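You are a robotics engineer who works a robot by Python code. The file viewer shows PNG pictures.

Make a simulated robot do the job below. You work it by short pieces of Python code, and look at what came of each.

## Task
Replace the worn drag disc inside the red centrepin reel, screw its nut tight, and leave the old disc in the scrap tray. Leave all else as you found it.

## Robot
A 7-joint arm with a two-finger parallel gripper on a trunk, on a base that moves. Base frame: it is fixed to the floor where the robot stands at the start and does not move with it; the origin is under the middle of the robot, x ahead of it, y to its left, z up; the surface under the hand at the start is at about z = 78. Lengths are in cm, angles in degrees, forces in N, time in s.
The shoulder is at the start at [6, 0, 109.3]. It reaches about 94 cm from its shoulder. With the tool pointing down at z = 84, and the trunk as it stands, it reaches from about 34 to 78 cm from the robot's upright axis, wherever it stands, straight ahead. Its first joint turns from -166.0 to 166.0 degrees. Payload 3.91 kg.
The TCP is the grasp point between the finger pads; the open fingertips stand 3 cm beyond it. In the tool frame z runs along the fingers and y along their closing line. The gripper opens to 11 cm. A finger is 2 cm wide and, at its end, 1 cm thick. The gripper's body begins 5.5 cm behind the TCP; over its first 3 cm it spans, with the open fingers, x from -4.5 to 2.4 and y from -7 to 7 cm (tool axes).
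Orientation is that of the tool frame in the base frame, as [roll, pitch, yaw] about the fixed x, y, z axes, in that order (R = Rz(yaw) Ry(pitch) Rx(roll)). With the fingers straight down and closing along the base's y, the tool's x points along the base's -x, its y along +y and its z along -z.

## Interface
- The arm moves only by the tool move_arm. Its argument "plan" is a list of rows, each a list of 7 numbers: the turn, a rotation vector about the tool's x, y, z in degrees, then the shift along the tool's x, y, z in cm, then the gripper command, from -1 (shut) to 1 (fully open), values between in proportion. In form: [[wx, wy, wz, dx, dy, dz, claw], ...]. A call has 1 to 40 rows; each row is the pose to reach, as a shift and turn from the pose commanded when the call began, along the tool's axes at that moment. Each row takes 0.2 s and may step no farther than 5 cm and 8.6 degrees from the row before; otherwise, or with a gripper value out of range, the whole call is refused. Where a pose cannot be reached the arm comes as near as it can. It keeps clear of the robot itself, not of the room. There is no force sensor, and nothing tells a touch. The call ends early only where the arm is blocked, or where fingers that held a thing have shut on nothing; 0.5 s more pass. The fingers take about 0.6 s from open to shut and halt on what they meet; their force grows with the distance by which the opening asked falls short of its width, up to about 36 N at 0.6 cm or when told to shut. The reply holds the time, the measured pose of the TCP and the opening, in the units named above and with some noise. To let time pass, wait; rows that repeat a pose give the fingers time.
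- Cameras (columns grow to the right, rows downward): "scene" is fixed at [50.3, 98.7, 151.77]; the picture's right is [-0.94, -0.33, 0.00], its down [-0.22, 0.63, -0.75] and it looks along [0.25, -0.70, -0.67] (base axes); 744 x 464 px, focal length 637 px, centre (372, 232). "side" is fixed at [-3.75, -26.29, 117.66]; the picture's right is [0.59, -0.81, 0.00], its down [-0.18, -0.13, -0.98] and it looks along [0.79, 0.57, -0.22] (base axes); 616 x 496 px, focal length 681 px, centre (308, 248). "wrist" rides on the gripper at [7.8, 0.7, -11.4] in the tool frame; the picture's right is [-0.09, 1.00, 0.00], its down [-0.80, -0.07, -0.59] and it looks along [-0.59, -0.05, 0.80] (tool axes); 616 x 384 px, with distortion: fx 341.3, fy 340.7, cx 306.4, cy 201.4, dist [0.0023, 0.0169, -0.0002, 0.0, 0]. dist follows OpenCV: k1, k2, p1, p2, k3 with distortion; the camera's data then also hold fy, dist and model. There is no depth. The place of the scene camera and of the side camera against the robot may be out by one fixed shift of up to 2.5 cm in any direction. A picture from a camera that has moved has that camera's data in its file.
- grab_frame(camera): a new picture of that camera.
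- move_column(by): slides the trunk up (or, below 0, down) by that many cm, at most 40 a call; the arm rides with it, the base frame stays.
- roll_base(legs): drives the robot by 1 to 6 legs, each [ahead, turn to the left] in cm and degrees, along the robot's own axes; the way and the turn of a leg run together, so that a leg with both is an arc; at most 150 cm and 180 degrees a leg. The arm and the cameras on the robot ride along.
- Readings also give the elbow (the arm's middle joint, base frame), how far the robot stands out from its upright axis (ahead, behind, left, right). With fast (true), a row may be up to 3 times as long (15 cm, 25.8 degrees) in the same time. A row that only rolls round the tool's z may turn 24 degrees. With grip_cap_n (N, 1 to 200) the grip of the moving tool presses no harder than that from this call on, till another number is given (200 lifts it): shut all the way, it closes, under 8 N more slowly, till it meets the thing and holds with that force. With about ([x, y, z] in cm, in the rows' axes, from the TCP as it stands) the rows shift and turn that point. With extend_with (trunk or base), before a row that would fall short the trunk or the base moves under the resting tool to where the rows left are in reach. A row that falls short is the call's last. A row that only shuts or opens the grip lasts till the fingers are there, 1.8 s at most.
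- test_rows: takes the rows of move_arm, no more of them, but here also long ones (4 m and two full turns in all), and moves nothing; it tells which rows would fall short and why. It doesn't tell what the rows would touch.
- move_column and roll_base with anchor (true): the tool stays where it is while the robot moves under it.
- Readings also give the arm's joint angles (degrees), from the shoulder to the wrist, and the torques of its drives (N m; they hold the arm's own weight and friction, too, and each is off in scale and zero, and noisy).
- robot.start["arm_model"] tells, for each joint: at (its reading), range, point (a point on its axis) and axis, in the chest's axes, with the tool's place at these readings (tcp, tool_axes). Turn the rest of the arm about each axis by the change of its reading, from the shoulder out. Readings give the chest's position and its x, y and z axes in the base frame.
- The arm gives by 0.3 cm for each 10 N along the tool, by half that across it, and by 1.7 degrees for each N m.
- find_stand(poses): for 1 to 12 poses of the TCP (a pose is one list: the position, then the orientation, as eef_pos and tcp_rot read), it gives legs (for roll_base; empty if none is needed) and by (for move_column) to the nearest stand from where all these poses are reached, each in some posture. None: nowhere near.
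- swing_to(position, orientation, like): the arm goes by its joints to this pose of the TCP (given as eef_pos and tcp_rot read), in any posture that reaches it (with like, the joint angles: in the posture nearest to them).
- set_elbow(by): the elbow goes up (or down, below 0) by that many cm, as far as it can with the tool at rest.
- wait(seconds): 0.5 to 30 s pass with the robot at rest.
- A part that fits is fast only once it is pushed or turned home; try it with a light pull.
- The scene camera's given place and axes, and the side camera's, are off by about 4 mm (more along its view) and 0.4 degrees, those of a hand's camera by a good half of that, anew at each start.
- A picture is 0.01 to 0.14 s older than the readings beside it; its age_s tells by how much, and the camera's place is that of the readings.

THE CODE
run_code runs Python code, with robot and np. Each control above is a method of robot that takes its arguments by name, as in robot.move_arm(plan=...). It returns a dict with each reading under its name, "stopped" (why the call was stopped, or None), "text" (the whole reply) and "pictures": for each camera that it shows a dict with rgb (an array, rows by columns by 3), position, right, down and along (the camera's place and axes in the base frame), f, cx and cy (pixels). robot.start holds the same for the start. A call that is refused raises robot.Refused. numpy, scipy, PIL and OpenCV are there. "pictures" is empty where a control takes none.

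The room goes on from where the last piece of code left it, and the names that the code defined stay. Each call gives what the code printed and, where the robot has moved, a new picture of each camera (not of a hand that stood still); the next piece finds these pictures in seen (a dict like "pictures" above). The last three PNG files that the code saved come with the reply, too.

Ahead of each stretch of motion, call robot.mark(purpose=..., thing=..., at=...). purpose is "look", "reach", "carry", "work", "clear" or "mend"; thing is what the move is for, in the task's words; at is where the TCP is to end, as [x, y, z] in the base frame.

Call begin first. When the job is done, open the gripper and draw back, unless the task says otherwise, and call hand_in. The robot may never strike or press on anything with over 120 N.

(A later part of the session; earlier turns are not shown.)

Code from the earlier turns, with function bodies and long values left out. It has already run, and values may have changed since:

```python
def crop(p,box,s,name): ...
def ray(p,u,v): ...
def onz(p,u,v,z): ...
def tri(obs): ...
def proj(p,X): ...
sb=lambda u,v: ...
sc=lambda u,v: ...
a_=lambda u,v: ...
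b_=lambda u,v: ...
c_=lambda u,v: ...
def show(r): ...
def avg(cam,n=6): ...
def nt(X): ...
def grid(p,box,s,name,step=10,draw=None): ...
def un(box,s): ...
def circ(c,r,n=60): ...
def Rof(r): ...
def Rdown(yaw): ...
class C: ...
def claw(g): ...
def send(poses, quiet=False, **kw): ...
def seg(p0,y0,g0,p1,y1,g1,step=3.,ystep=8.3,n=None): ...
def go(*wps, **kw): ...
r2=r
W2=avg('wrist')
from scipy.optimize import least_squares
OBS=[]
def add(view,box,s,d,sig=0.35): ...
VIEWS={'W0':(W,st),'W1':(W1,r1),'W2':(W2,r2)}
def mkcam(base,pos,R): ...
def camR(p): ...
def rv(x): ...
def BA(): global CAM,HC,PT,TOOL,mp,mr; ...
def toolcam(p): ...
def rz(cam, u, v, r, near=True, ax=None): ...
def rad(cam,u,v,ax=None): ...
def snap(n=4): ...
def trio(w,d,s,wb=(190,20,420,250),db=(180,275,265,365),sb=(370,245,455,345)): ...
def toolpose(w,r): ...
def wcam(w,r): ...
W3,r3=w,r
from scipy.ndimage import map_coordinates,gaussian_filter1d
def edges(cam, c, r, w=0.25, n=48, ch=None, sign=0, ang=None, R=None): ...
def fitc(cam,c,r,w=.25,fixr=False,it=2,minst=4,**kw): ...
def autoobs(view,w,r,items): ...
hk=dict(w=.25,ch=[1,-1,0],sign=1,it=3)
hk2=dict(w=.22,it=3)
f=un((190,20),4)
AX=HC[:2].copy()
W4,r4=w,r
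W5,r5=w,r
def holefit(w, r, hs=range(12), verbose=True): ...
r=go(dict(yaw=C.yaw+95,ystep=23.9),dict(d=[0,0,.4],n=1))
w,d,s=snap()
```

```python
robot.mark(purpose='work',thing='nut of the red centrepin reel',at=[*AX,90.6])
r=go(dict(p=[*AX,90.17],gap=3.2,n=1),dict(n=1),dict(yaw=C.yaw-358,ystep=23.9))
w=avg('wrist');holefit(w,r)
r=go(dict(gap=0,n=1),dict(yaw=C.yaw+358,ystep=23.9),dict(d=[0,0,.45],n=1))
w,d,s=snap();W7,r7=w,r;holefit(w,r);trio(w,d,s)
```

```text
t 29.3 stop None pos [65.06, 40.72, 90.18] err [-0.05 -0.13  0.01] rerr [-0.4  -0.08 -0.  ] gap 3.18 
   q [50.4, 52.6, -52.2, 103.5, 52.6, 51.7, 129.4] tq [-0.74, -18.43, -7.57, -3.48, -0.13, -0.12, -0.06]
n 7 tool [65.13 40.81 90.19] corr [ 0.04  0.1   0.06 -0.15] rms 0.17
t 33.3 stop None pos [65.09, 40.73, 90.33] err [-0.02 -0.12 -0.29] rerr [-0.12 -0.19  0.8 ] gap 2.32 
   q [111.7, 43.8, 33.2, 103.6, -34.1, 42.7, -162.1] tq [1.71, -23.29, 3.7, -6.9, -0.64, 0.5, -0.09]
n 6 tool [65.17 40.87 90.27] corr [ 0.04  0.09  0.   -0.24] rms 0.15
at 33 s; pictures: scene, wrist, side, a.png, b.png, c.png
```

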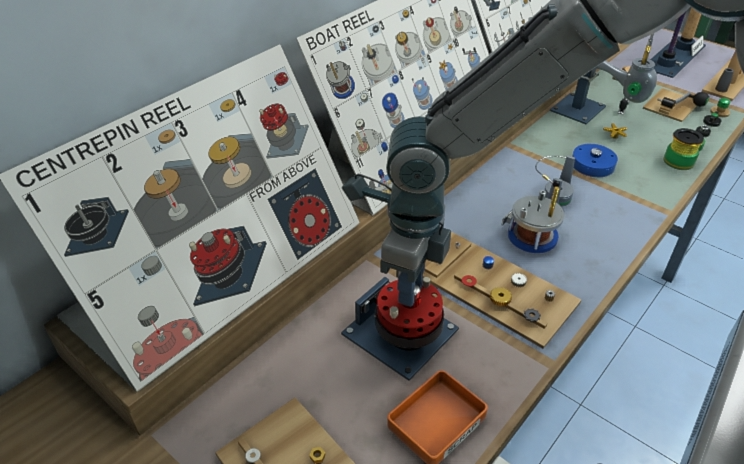

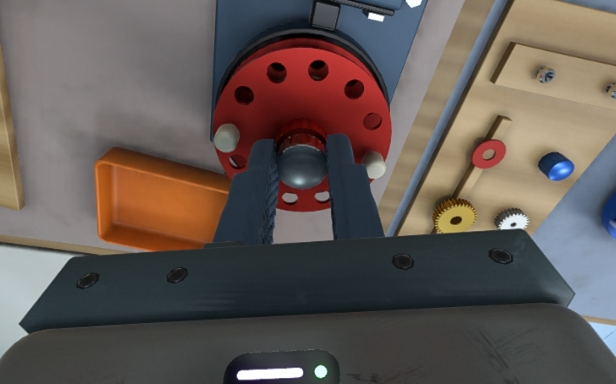

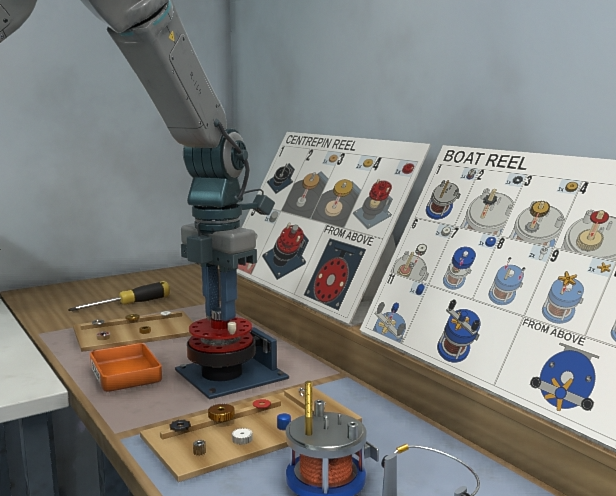

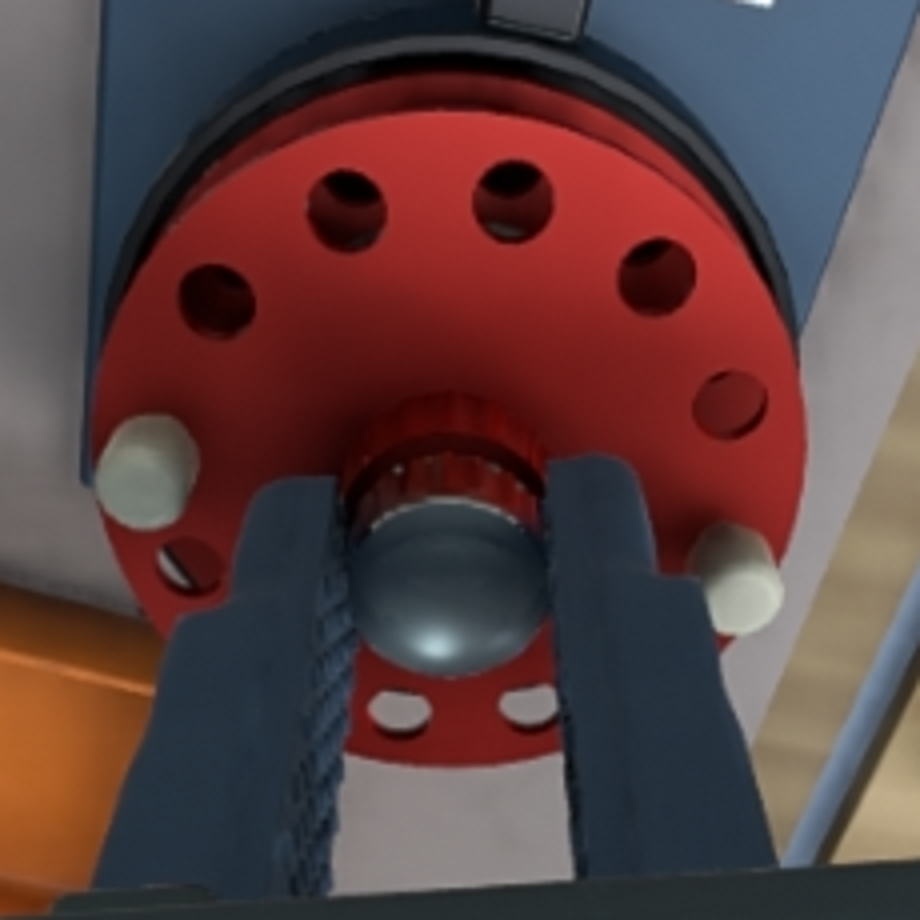

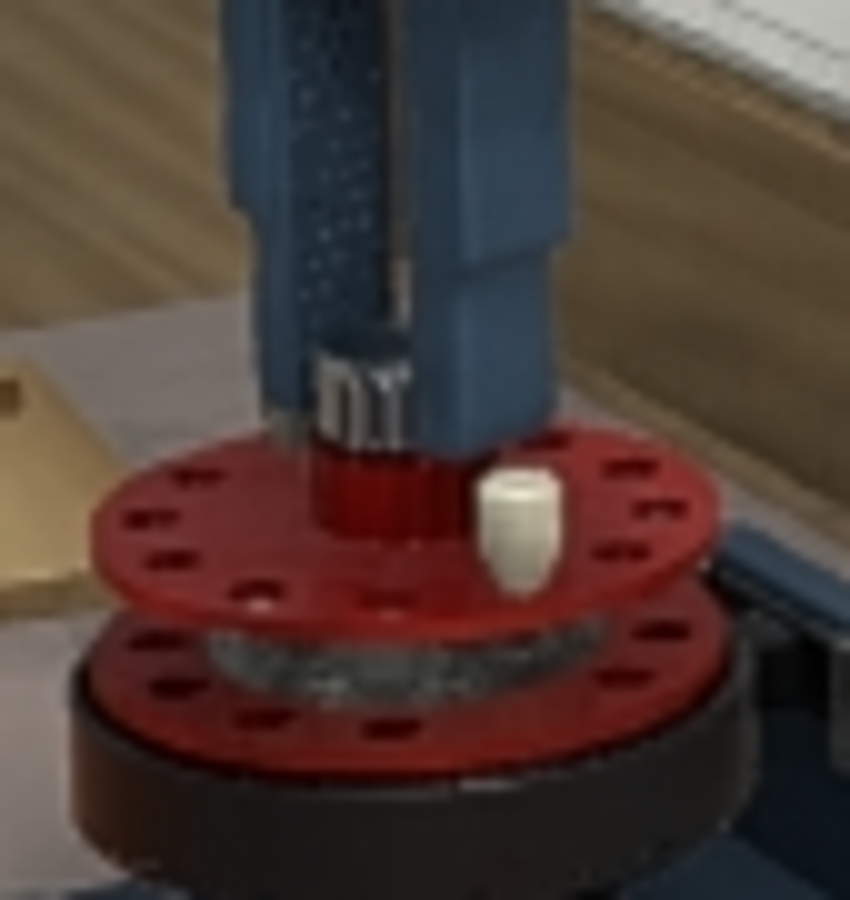

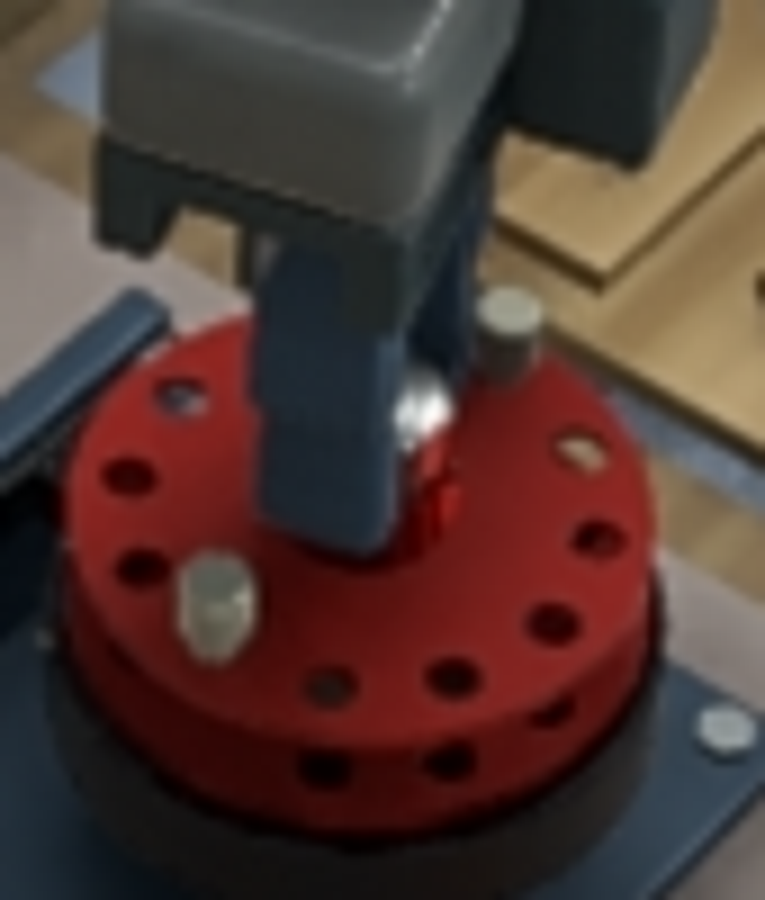

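```python
robot.mark(purpose='work',thing='nut of the red centrepin reel',at=[*AX,90.7])
r=go(dict(p=[*AX,90.27],gap=3.2,n=1),dict(n=1),dict(yaw=C.yaw-358,ystep=23.9))
w=avg('wrist');holefit(w,r)
r=go(dict(gap=0,n=1),dict(yaw=C.yaw+358,ystep=23.9),dict(d=[0,0,.42],n=1))
w,d,s=snap();W8,r8=w,r;holefit(w,r);trio(w,d,s)
```

```text
t 37.1 stop None pos [65.11, 40.74, 90.41] err [-0.   -0.11  0.14] rerr [-0.11 -0.09  0.1 ] gap 3.17 
   q [50.6, 52.3, -52.0, 103.6, 52.5, 51.7, 129.3] tq [-0.8, -17.18, -7.37, -4.12, -0.07, 0.08, -0.01]
n 7 tool [65.1  40.79 90.33] corr [-0.05  0.1  -0.02 -0.16] rms 0.15
t 41.2 stop None pos [65.2, 40.9, 90.71] err [0.09 0.05 0.02] rerr [-0.32 -0.17  0.5 ] gap 2.29 
   q [111.6, 43.5, 33.1, 103.6, -33.9, 43.0, -161.8] tq [-0.49, -19.03, 3.98, -5.77, 0.07, 0.17, 0.01]
n 6 tool [65.13 40.86 90.67] corr [-0.03 -0.06  0.01  0.02] rms 0.09
at 41 s; pictures: scene, wrist, side, a.png, b.png, c.png
```

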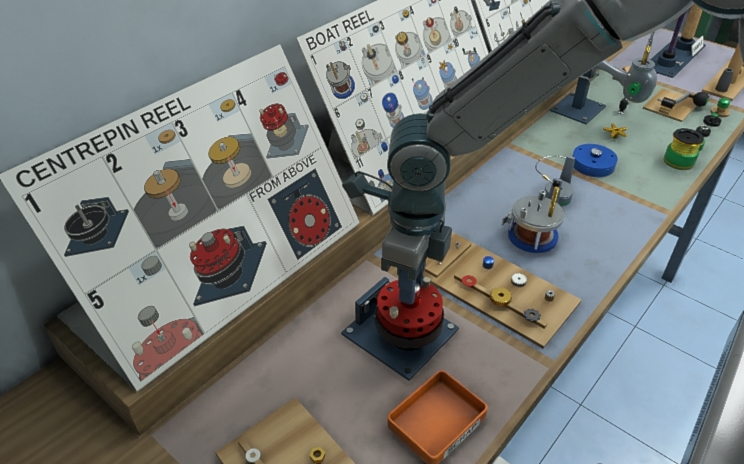

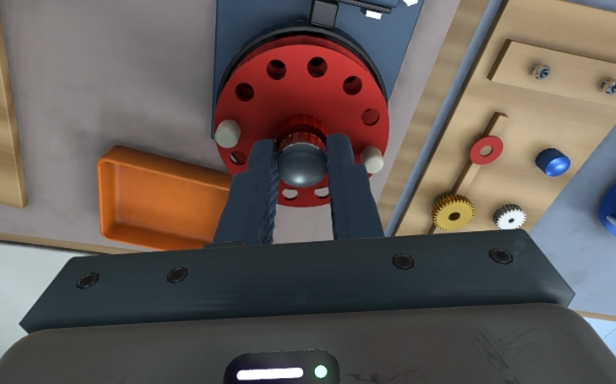

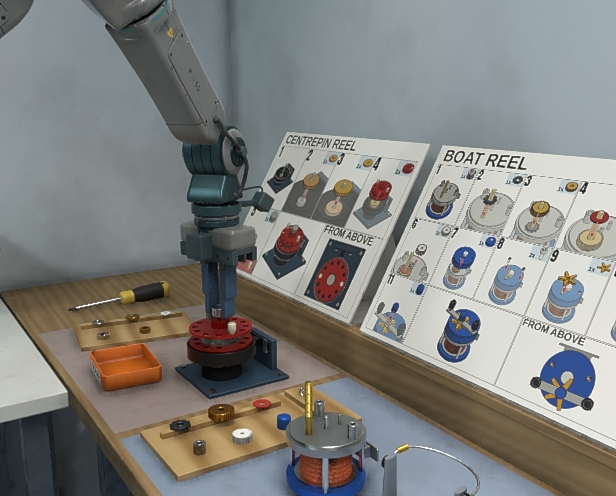

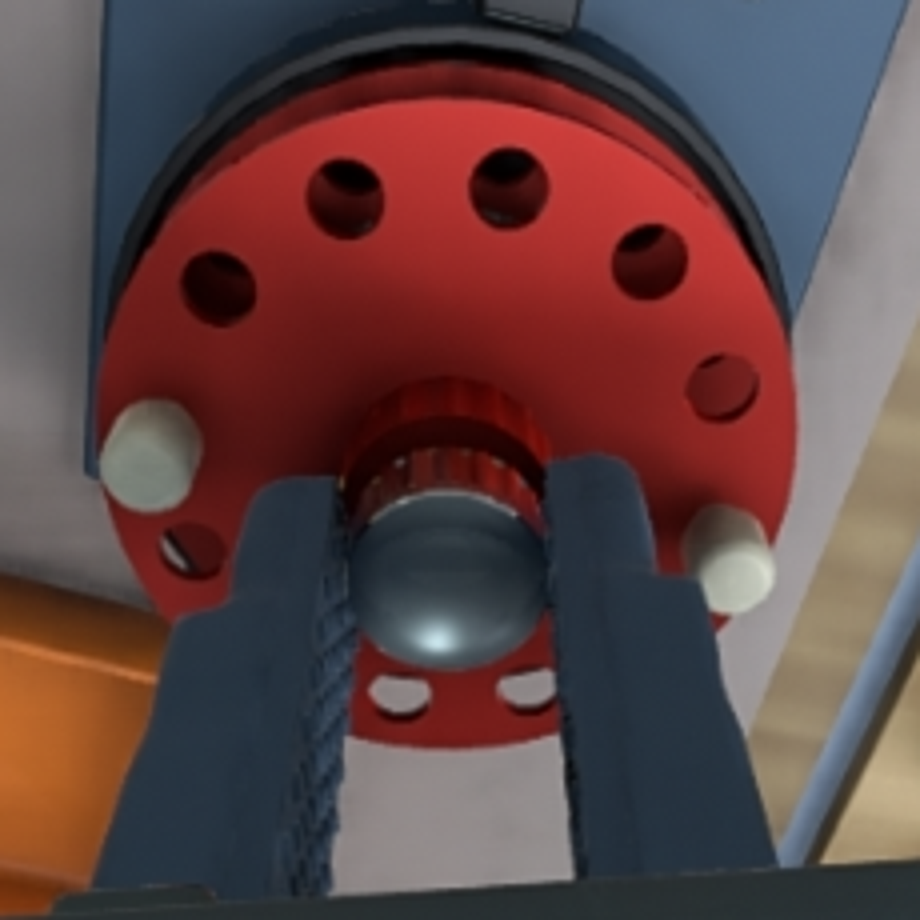

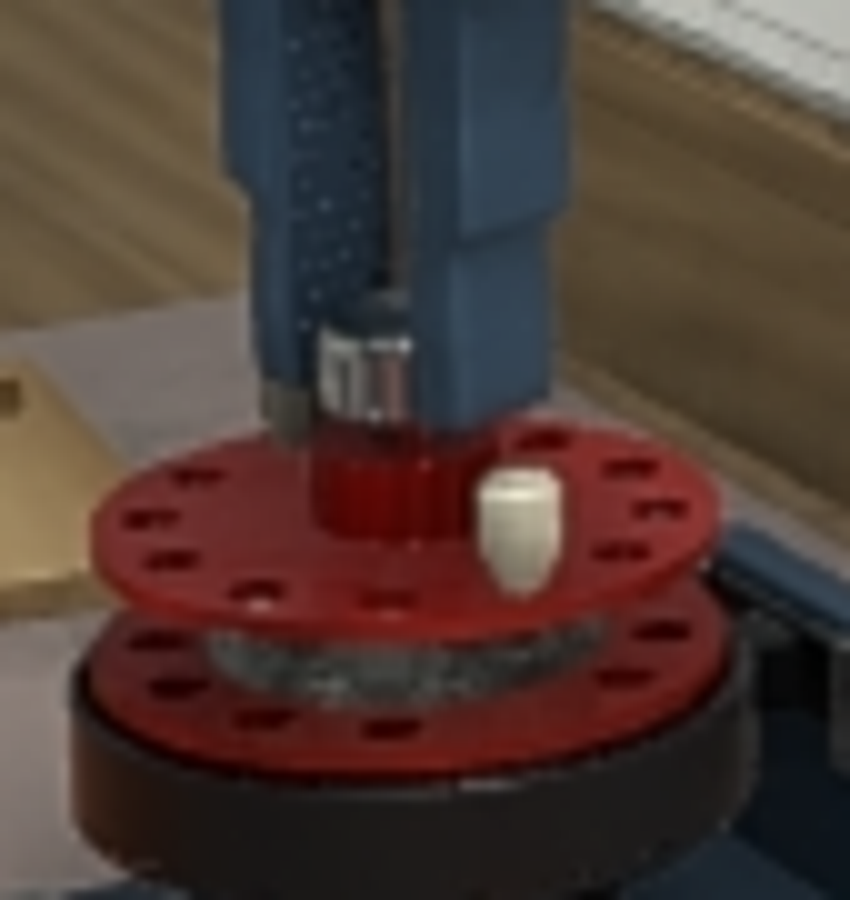

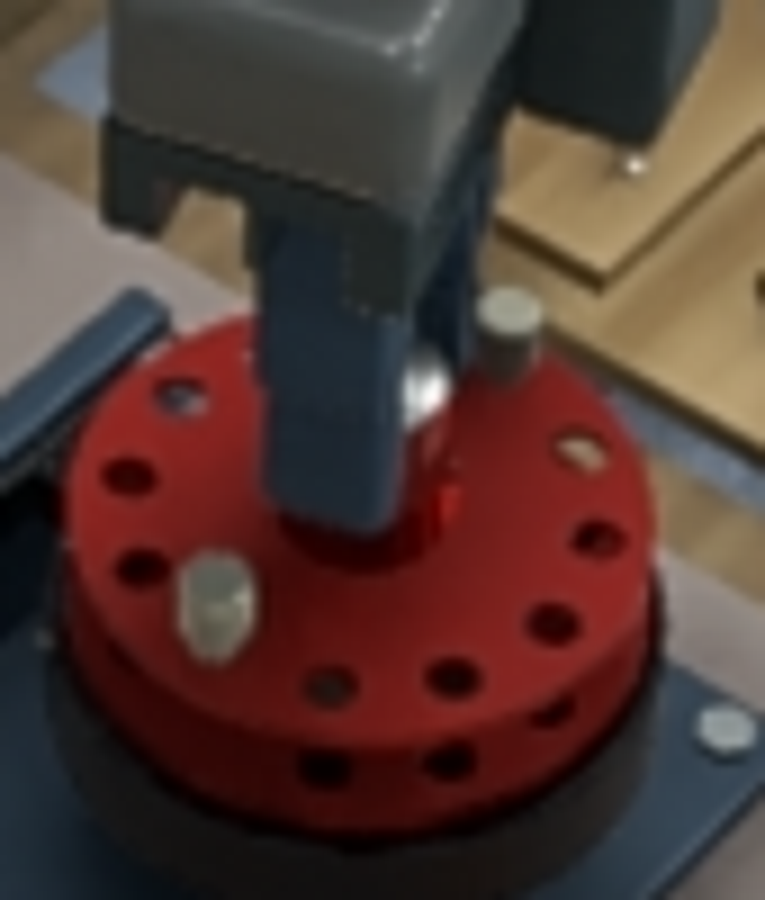

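```python
cS,cD=CAM['S'],CAM['D']
m1=tri([(cD,*un((0,240),5)(577,968)),(cS,*un((470,300),4.5)(352,307))]);print(m1)
m2=tri([(cD,*un((260,370),5)(392,17)),(cS,*un((200,250),4)(665,42)),(CAM['W1'],199,222)]);print(m2)
for n,a,b in[('tray1',(965,484),(403,530)),('tray2',(755,668),(315,418)),('board',(380,592),None),('tray3',(1150,625),None),('tray4',(935,830),None)]:
    print(n,tri([(cS,*un((200,250),4)(*a)),(cD,*un((80,260),5)(*b))]) if b else onz(cS,*un((200,250),4)(*a),80.2 if n[0]=='t' else 78.6))
print('sheet',tri([(cS,358,226),(cD,350,324)]),tri([(cS,281,44),(cD,429,144)]))
```

```text
(array([44.65, 39.62, 77.79]), [0.01, 0.01])
(array([76.45, 27.6 , 77.86]), [0.13, 0.01, 0.13])
tray1 (array([58.65, 46.87, 80.22]), [0.04, 0.04])
tray2 (array([63.24, 56.04, 80.23]), [0.06, 0.06])
board [76.32 56.52 78.6 ]
tray3 [51.51 50.29 80.2 ]
tray4 [56.25 59.58 80.2 ]
sheet (array([78.11, 27.  , 84.89]), [0.33, 0.33]) (array([ 91.58,  21.5 , 111.22]), [0.0, 0.0])
at 41 s; pictures: none, as the robot has not moved
```

```python
NUT=np.array([53.0,42.0])
robot.mark(purpose='carry',thing='nut of the red centrepin reel',at=[*NUT,81.1])
y=C.yaw
r=go(dict(d=[0,0,1.0],n=2),dict(p=[64.6,40.9,92.8],yaw=y-8,n=1),dict(p=[56.5,41.7,92.3],yaw=y-32,n=3),dict(p=[53.8,42,90],yaw=y-40,n=1),dict(p=[*NUT,82.3],yaw=y-63,n=3),dict(p=[*NUT,81.1],n=2))
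w,d,s=snap();W9,r9=w,r;print(toolpose(w,r)[0],C.yaw)
trio(w,d,s,db=(100,295,265,420),sb=(370,270,520,400))
```

```text
t 44.1 stop None pos [53.18, 41.95, 81.27] err [ 0.18 -0.05  0.17] rerr [-0.39  0.16  0.5 ] gap 2.29 
   q [96.4, 42.0, 7.7, 125.9, -24.5, 13.5, -105.4] tq [-1.24, -15.98, 0.03, -2.03, -0.16, -0.04, 0.04]
[53.17 41.92 81.23] 292
at 44 s; pictures: scene, wrist, side, a.png, b.png, c.png
```

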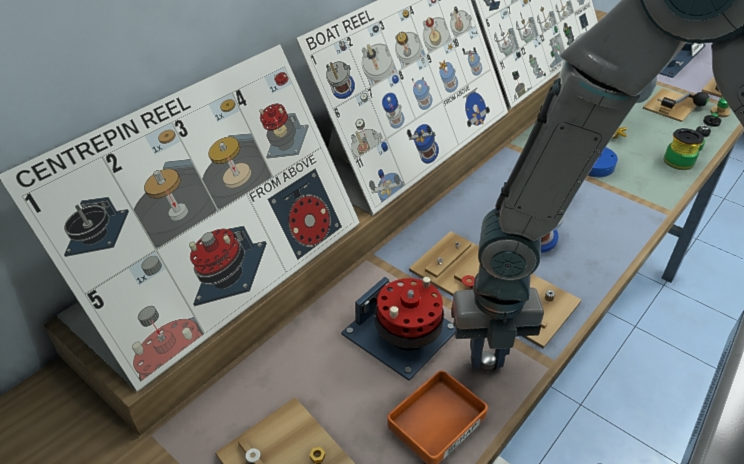

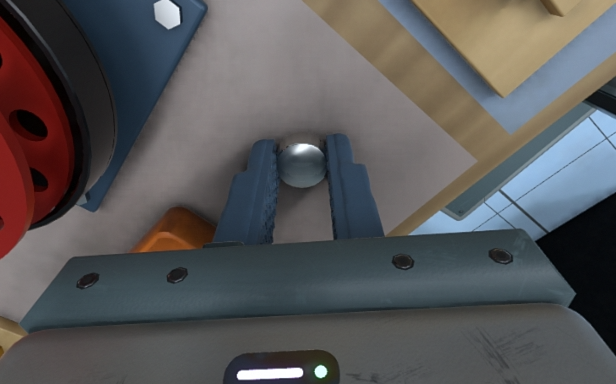

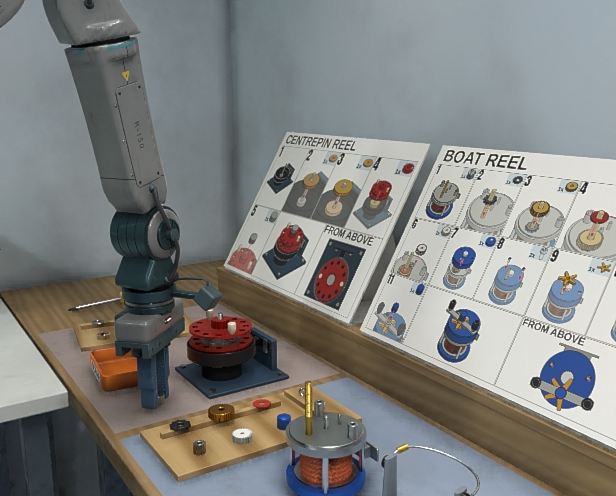

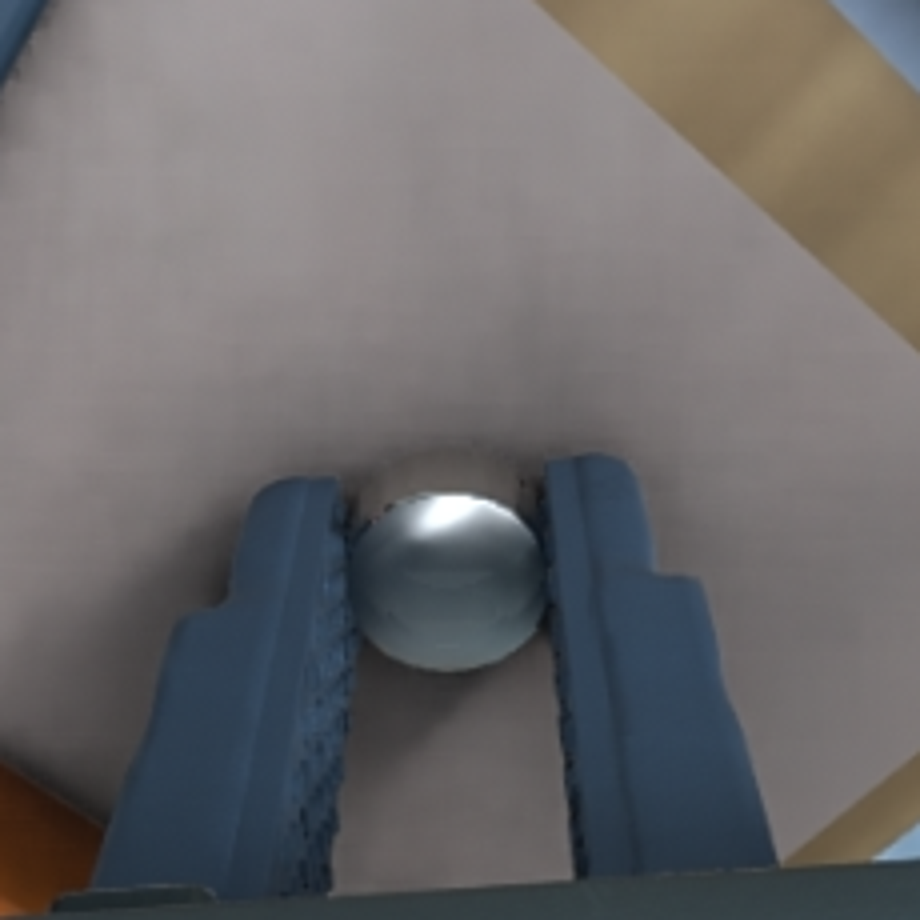

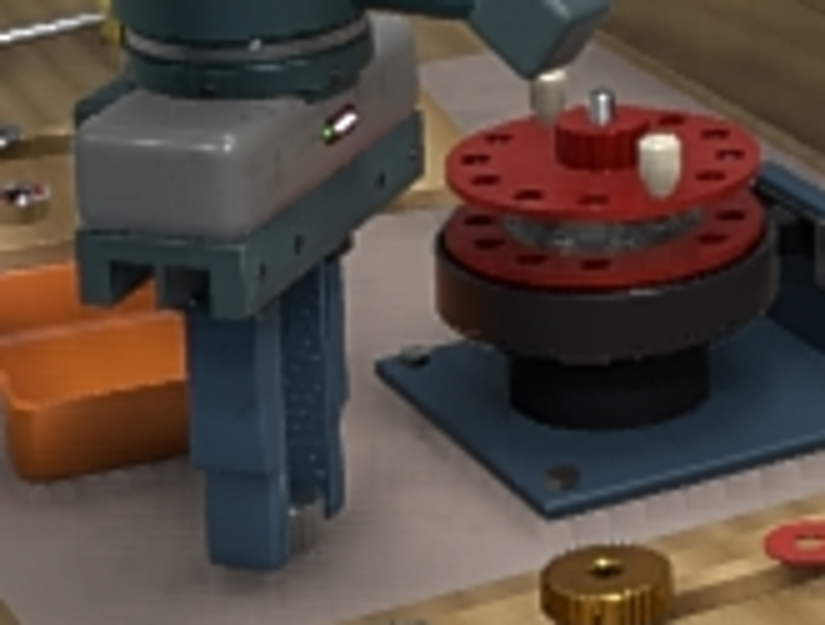

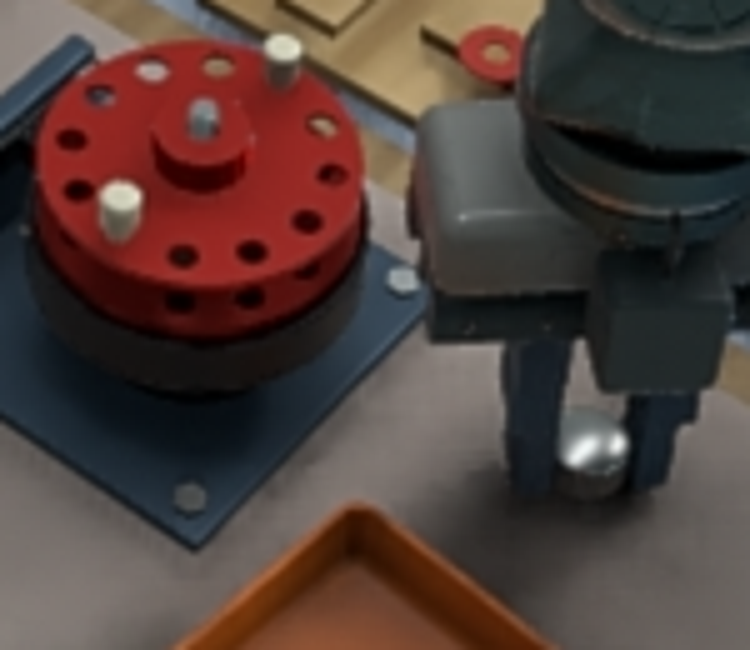

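```python
print(tri([(wcam(W9,r9),478,160),(cD,*un((0,240),5)(577,968)),(cS,*un((470,300),4.5)(352,307))]))
NUTCMD=(C.p.copy(),C.yaw)
robot.mark(purpose='clear',thing='nut of the red centrepin reel',at=[*NUT,81.1])
r=go(dict(gap=3.7,n=1));W10,r10=avg('wrist'),r
robot.mark(purpose='reach',thing='spool of the red centrepin reel',at=[*AX,88.9])
r=go(dict(d=[0,0,2],n=1),dict(p=[53.8,42,90],yaw=278,n=2),dict(p=[56.5,41.7,92.3],yaw=271,n=1),dict(p=[64.4,40.9,92.3],yaw=255,n=2),dict(p=[*AX,91.3],yaw=250,n=1),dict(p=[*AX,88.85],n=2))
w,d,s=snap();W11,r11=w,r;holefit(w,r);trio(w,d,s);grid(W10,(190,20,420,250),4,'c.png')
```

```text
(array([44.64, 39.67, 77.83]), [0.07, 0.06, 0.02])
t 45.0 stop None pos [53.17, 41.95, 81.24] err [ 0.17 -0.05  0.14] rerr [-0.39  0.16  0.5 ] gap 3.69 
   q [96.3, 42.0, 7.6, 125.9, -24.5, 13.5, -105.4] tq [-0.64, -16.72, 0.77, -2.27, -0.06, 0.09, -0.08]
t 47.3 stop None pos [65.02, 40.81, 89.03] err [-0.09 -0.04  0.18] rerr [-0.09  0.35  0.2 ] gap 3.69 
   q [91.9, 40.8, 6.2, 103.4, -7.1, 36.6, -77.9] tq [-0.41, -19.49, 1.15, -5.16, -0.07, -0.05, -0.02]
n 4 tool [65.06 40.8  89.04] corr [ 0.01 -0.02  0.08 -0.05] rms 0.26
at 47 s; pictures: scene, wrist, side, a.png, b.png, c.png
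```

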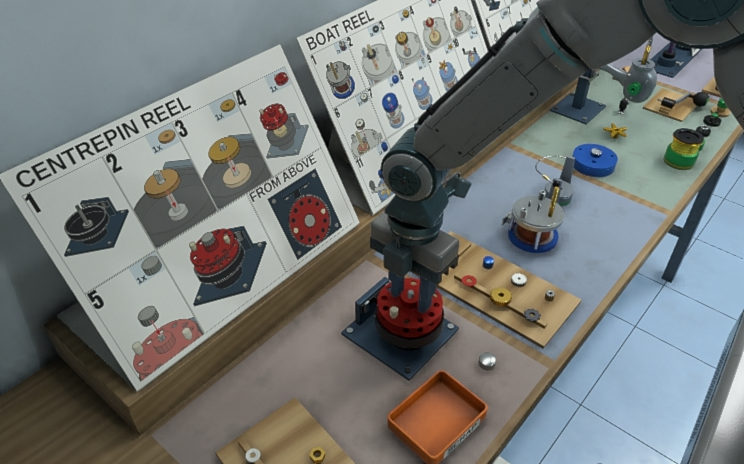

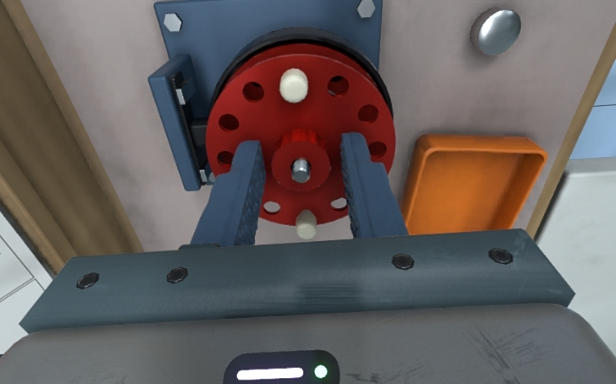

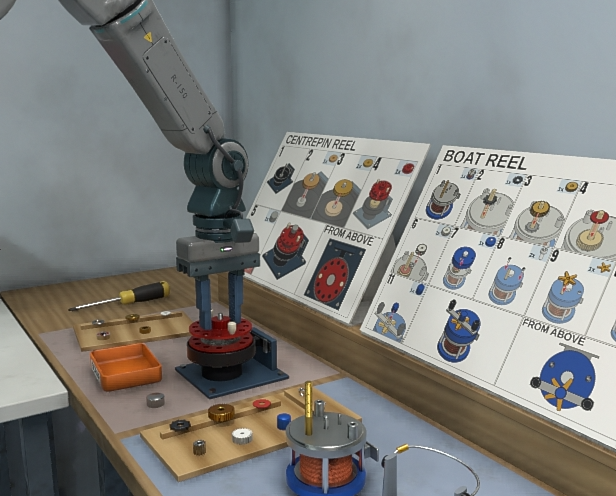

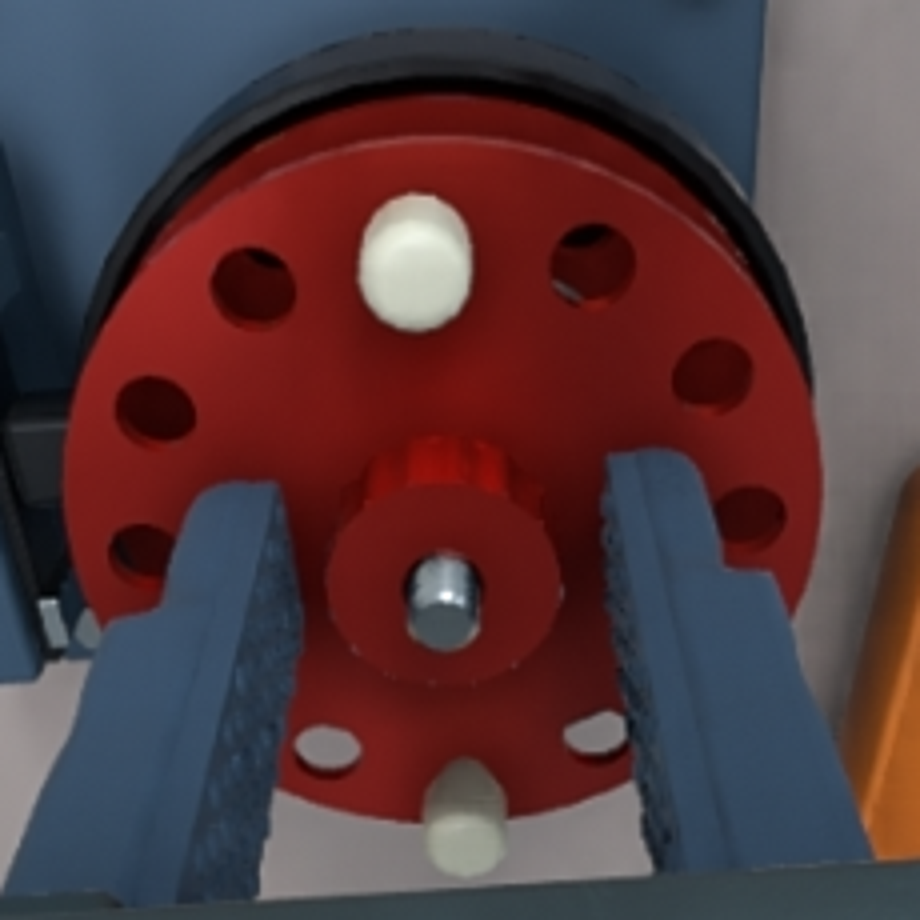

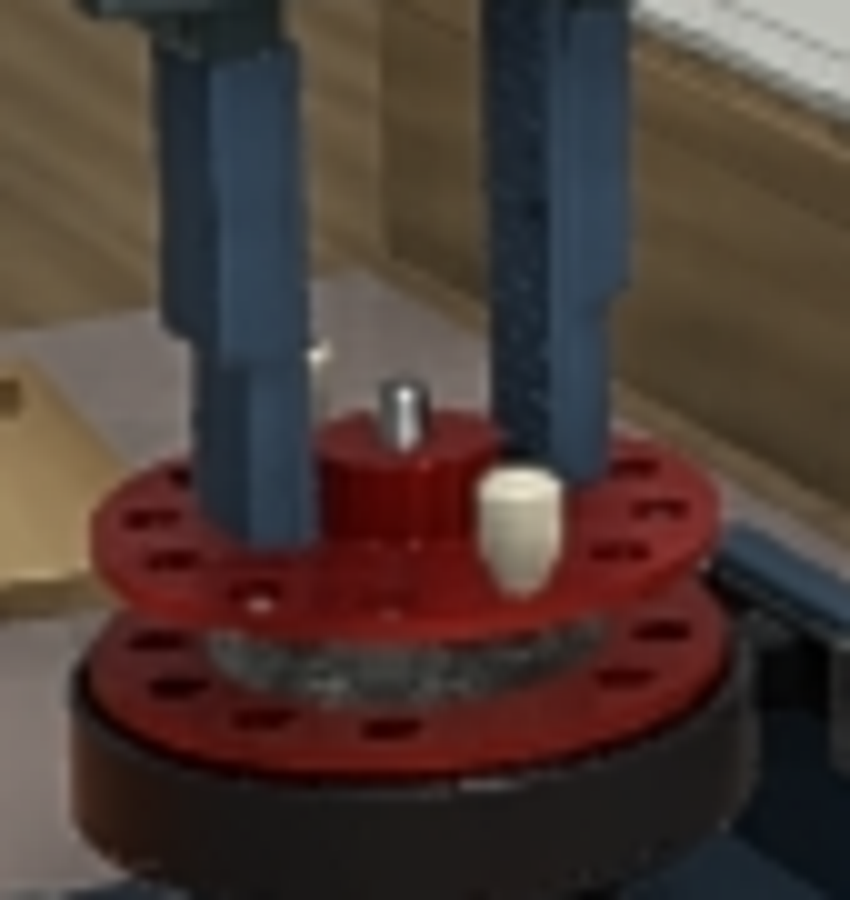

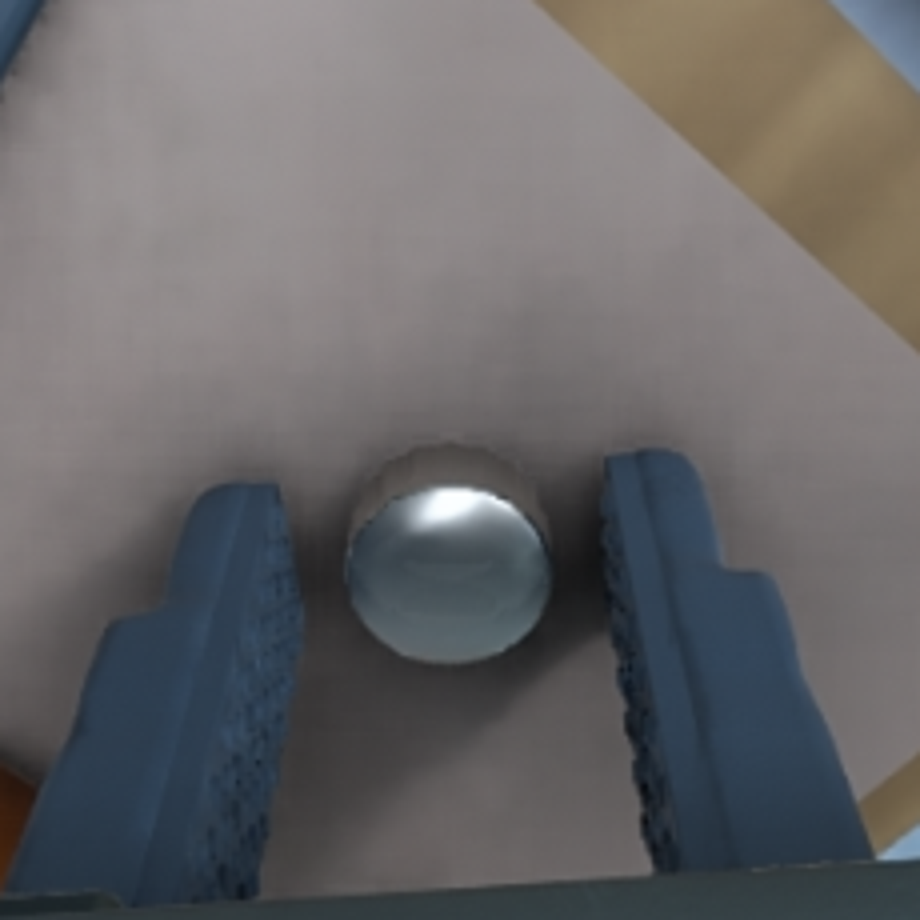

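```python
robot.mark(purpose='reach',thing='spool of the red centrepin reel',at=[*AX,88.8])
r=go(dict(d=[0.03,0.03,-.08],gap=3.1,n=1),dict(gap=0,n=1));W12,r12=avg('wrist'),r;holefit(W12,r)
SPCMD=C.p.copy()
robot.mark(purpose='carry',thing='spool of the red centrepin reel',at=[*AX,94.4])
r=go(dict(d=[0,0,1],n=2),dict(d=[0,0,4.6],n=4))
w,d,s=snap();W13,r13,D13,S13=w,r,d,s;print(toolpose(w,r)[0]);trio(w,d,s,wb=(140,0,440,250),db=(175,270,270,370));grid(W12,(140,0,440,250),3,'c.png')
```

```text
t 48.8 stop None pos [65.11, 40.89, 88.86] err [-0.03  0.01  0.09] rerr [-0.13 -0.06  0.1 ] gap 2.61 
   q [91.8, 40.9, 6.1, 103.4, -7.1, 36.0, -77.8] tq [-0.71, -19.11, 0.7, -5.23, -0.07, -0.09, 0.01]
n 2 tool [65.11 40.83 88.82] corr [-0.04 -0.03  0.01  0.05] rms 0.0
t 50.5 stop None pos [65.27, 40.84, 94.33] err [ 0.13 -0.04 -0.04] rerr [-0.13 -0.06  0.1 ] gap 2.61 
   q [92.4, 35.1, 6.9, 102.9, -6.1, 42.4, -78.6] tq [-0.89, -18.18, 0.43, -6.46, -0.02, 0.2, -0.02]
[65.2  40.82 94.27]
at 51 s; pictures: scene, wrist, side, a.png, b.png, c.png
```

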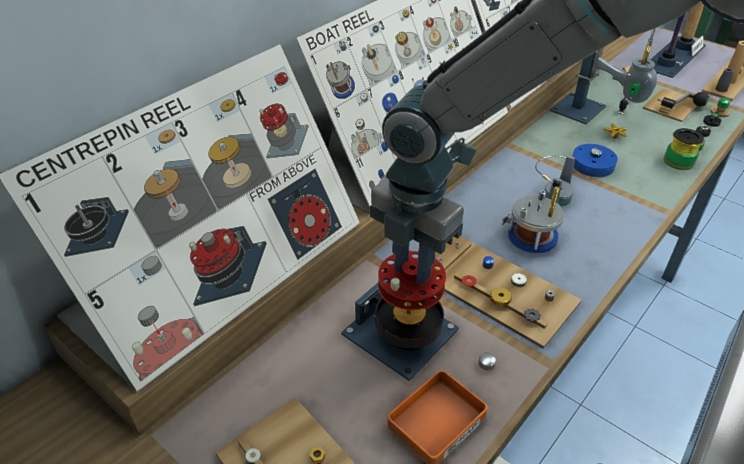

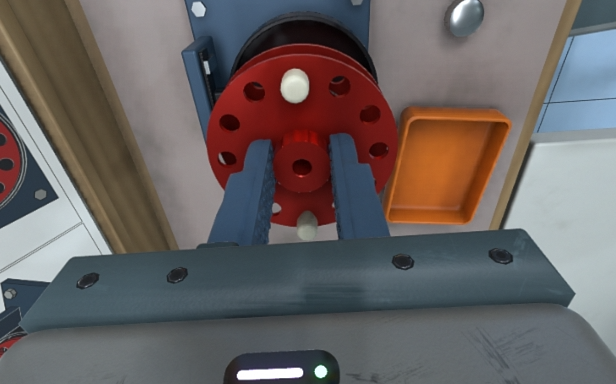

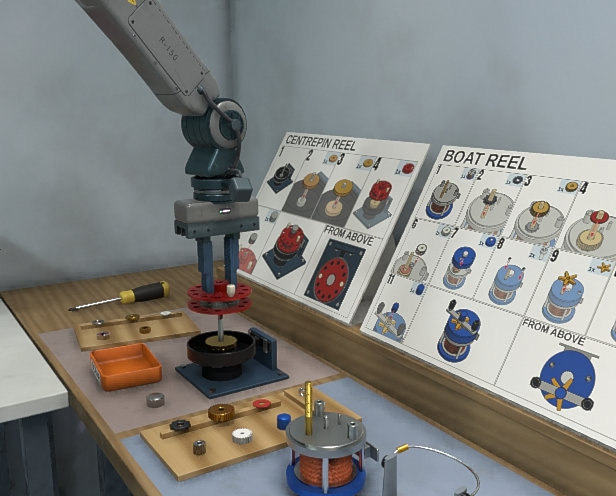

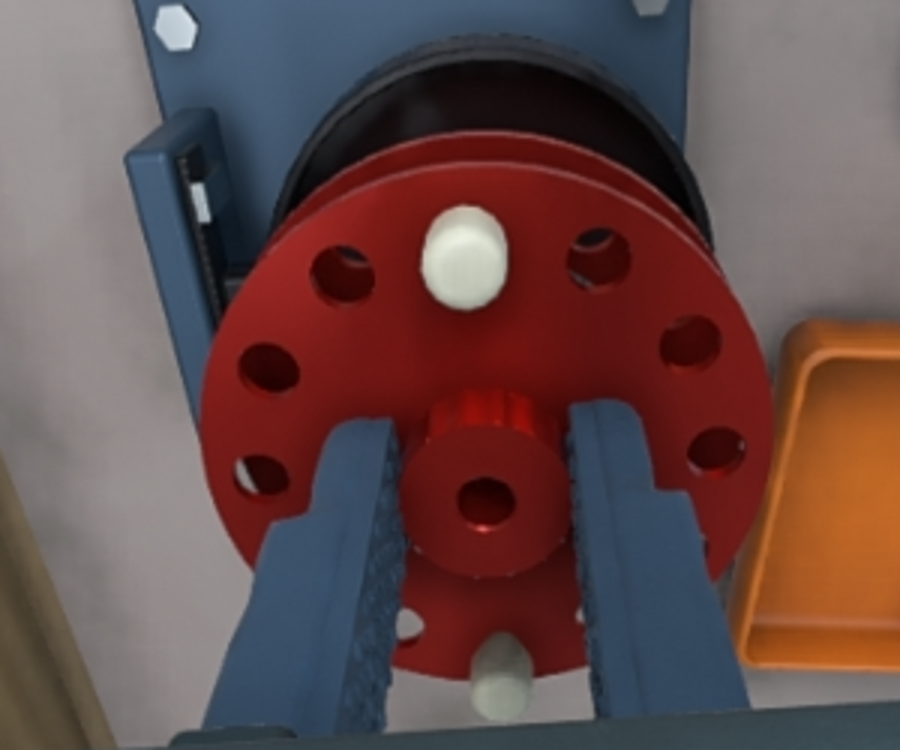

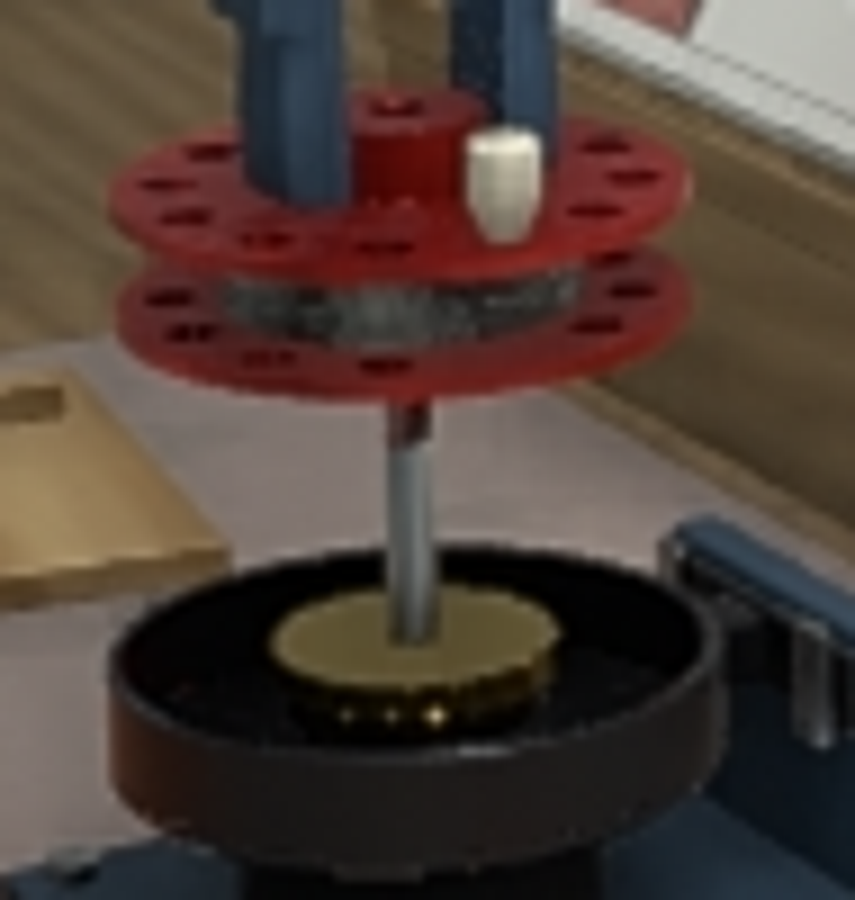

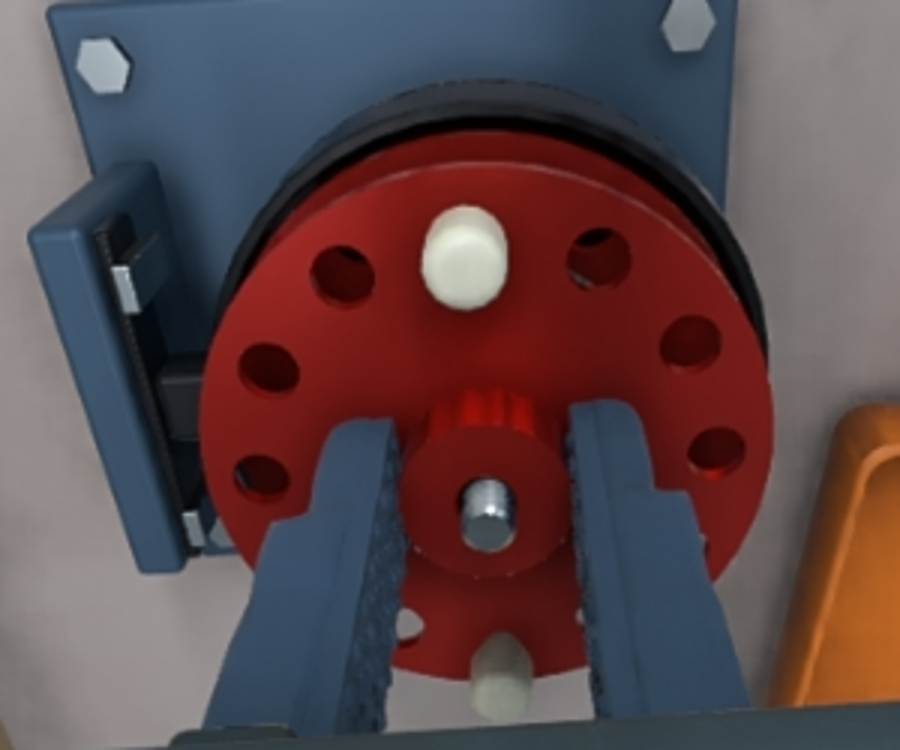

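```python
f=un((175,270),9)
print('plate',rad(cD,*f(268,645)),rad(cD,*f(564,630)),rz(cD,*f(415,688),2.4),rz(cD,*f(415,722),2.4),rz(cD,*f(415,750),2.2))
SP=np.array([74.8,50.3])
robot.mark(purpose='carry',thing='spool of the red centrepin reel',at=[*SP,83.3])
r=go(dict(d=[.4,.4,.6],n=1),dict(p=[73.2,48.7,94.6],n=4),dict(p=[*SP,92],n=1),dict(p=[*SP,84.5],n=3),dict(p=[*SP,83.28],n=2))
w,d,s=snap();W14,r14,D14,S14=w,r,d,s;print(toolpose(w,r)[0]);trio(w,d,s,wb=(140,0,440,250),db=(175,290,270,390),sb=(300,270,460,400))
```

```text
plate (np.float64(2.35), np.float64(83.48)) (np.float64(2.43), np.float64(83.49)) 83.5 82.93 82.38
t 53.2 stop None pos [74.76, 50.2, 83.43] err [-0.04 -0.1   0.15] rerr [-0.13 -0.06  0.1 ] gap 2.61 
   q [79.7, 55.9, 5.4, 82.7, -7.1, 41.8, -67.7] tq [-0.89, -23.05, 0.47, -6.75, 0.04, 0.06, 0.01]
[74.87 50.22 83.32]
at 53 s; pictures: scene, wrist, side, a.png, b.png, c.png
```

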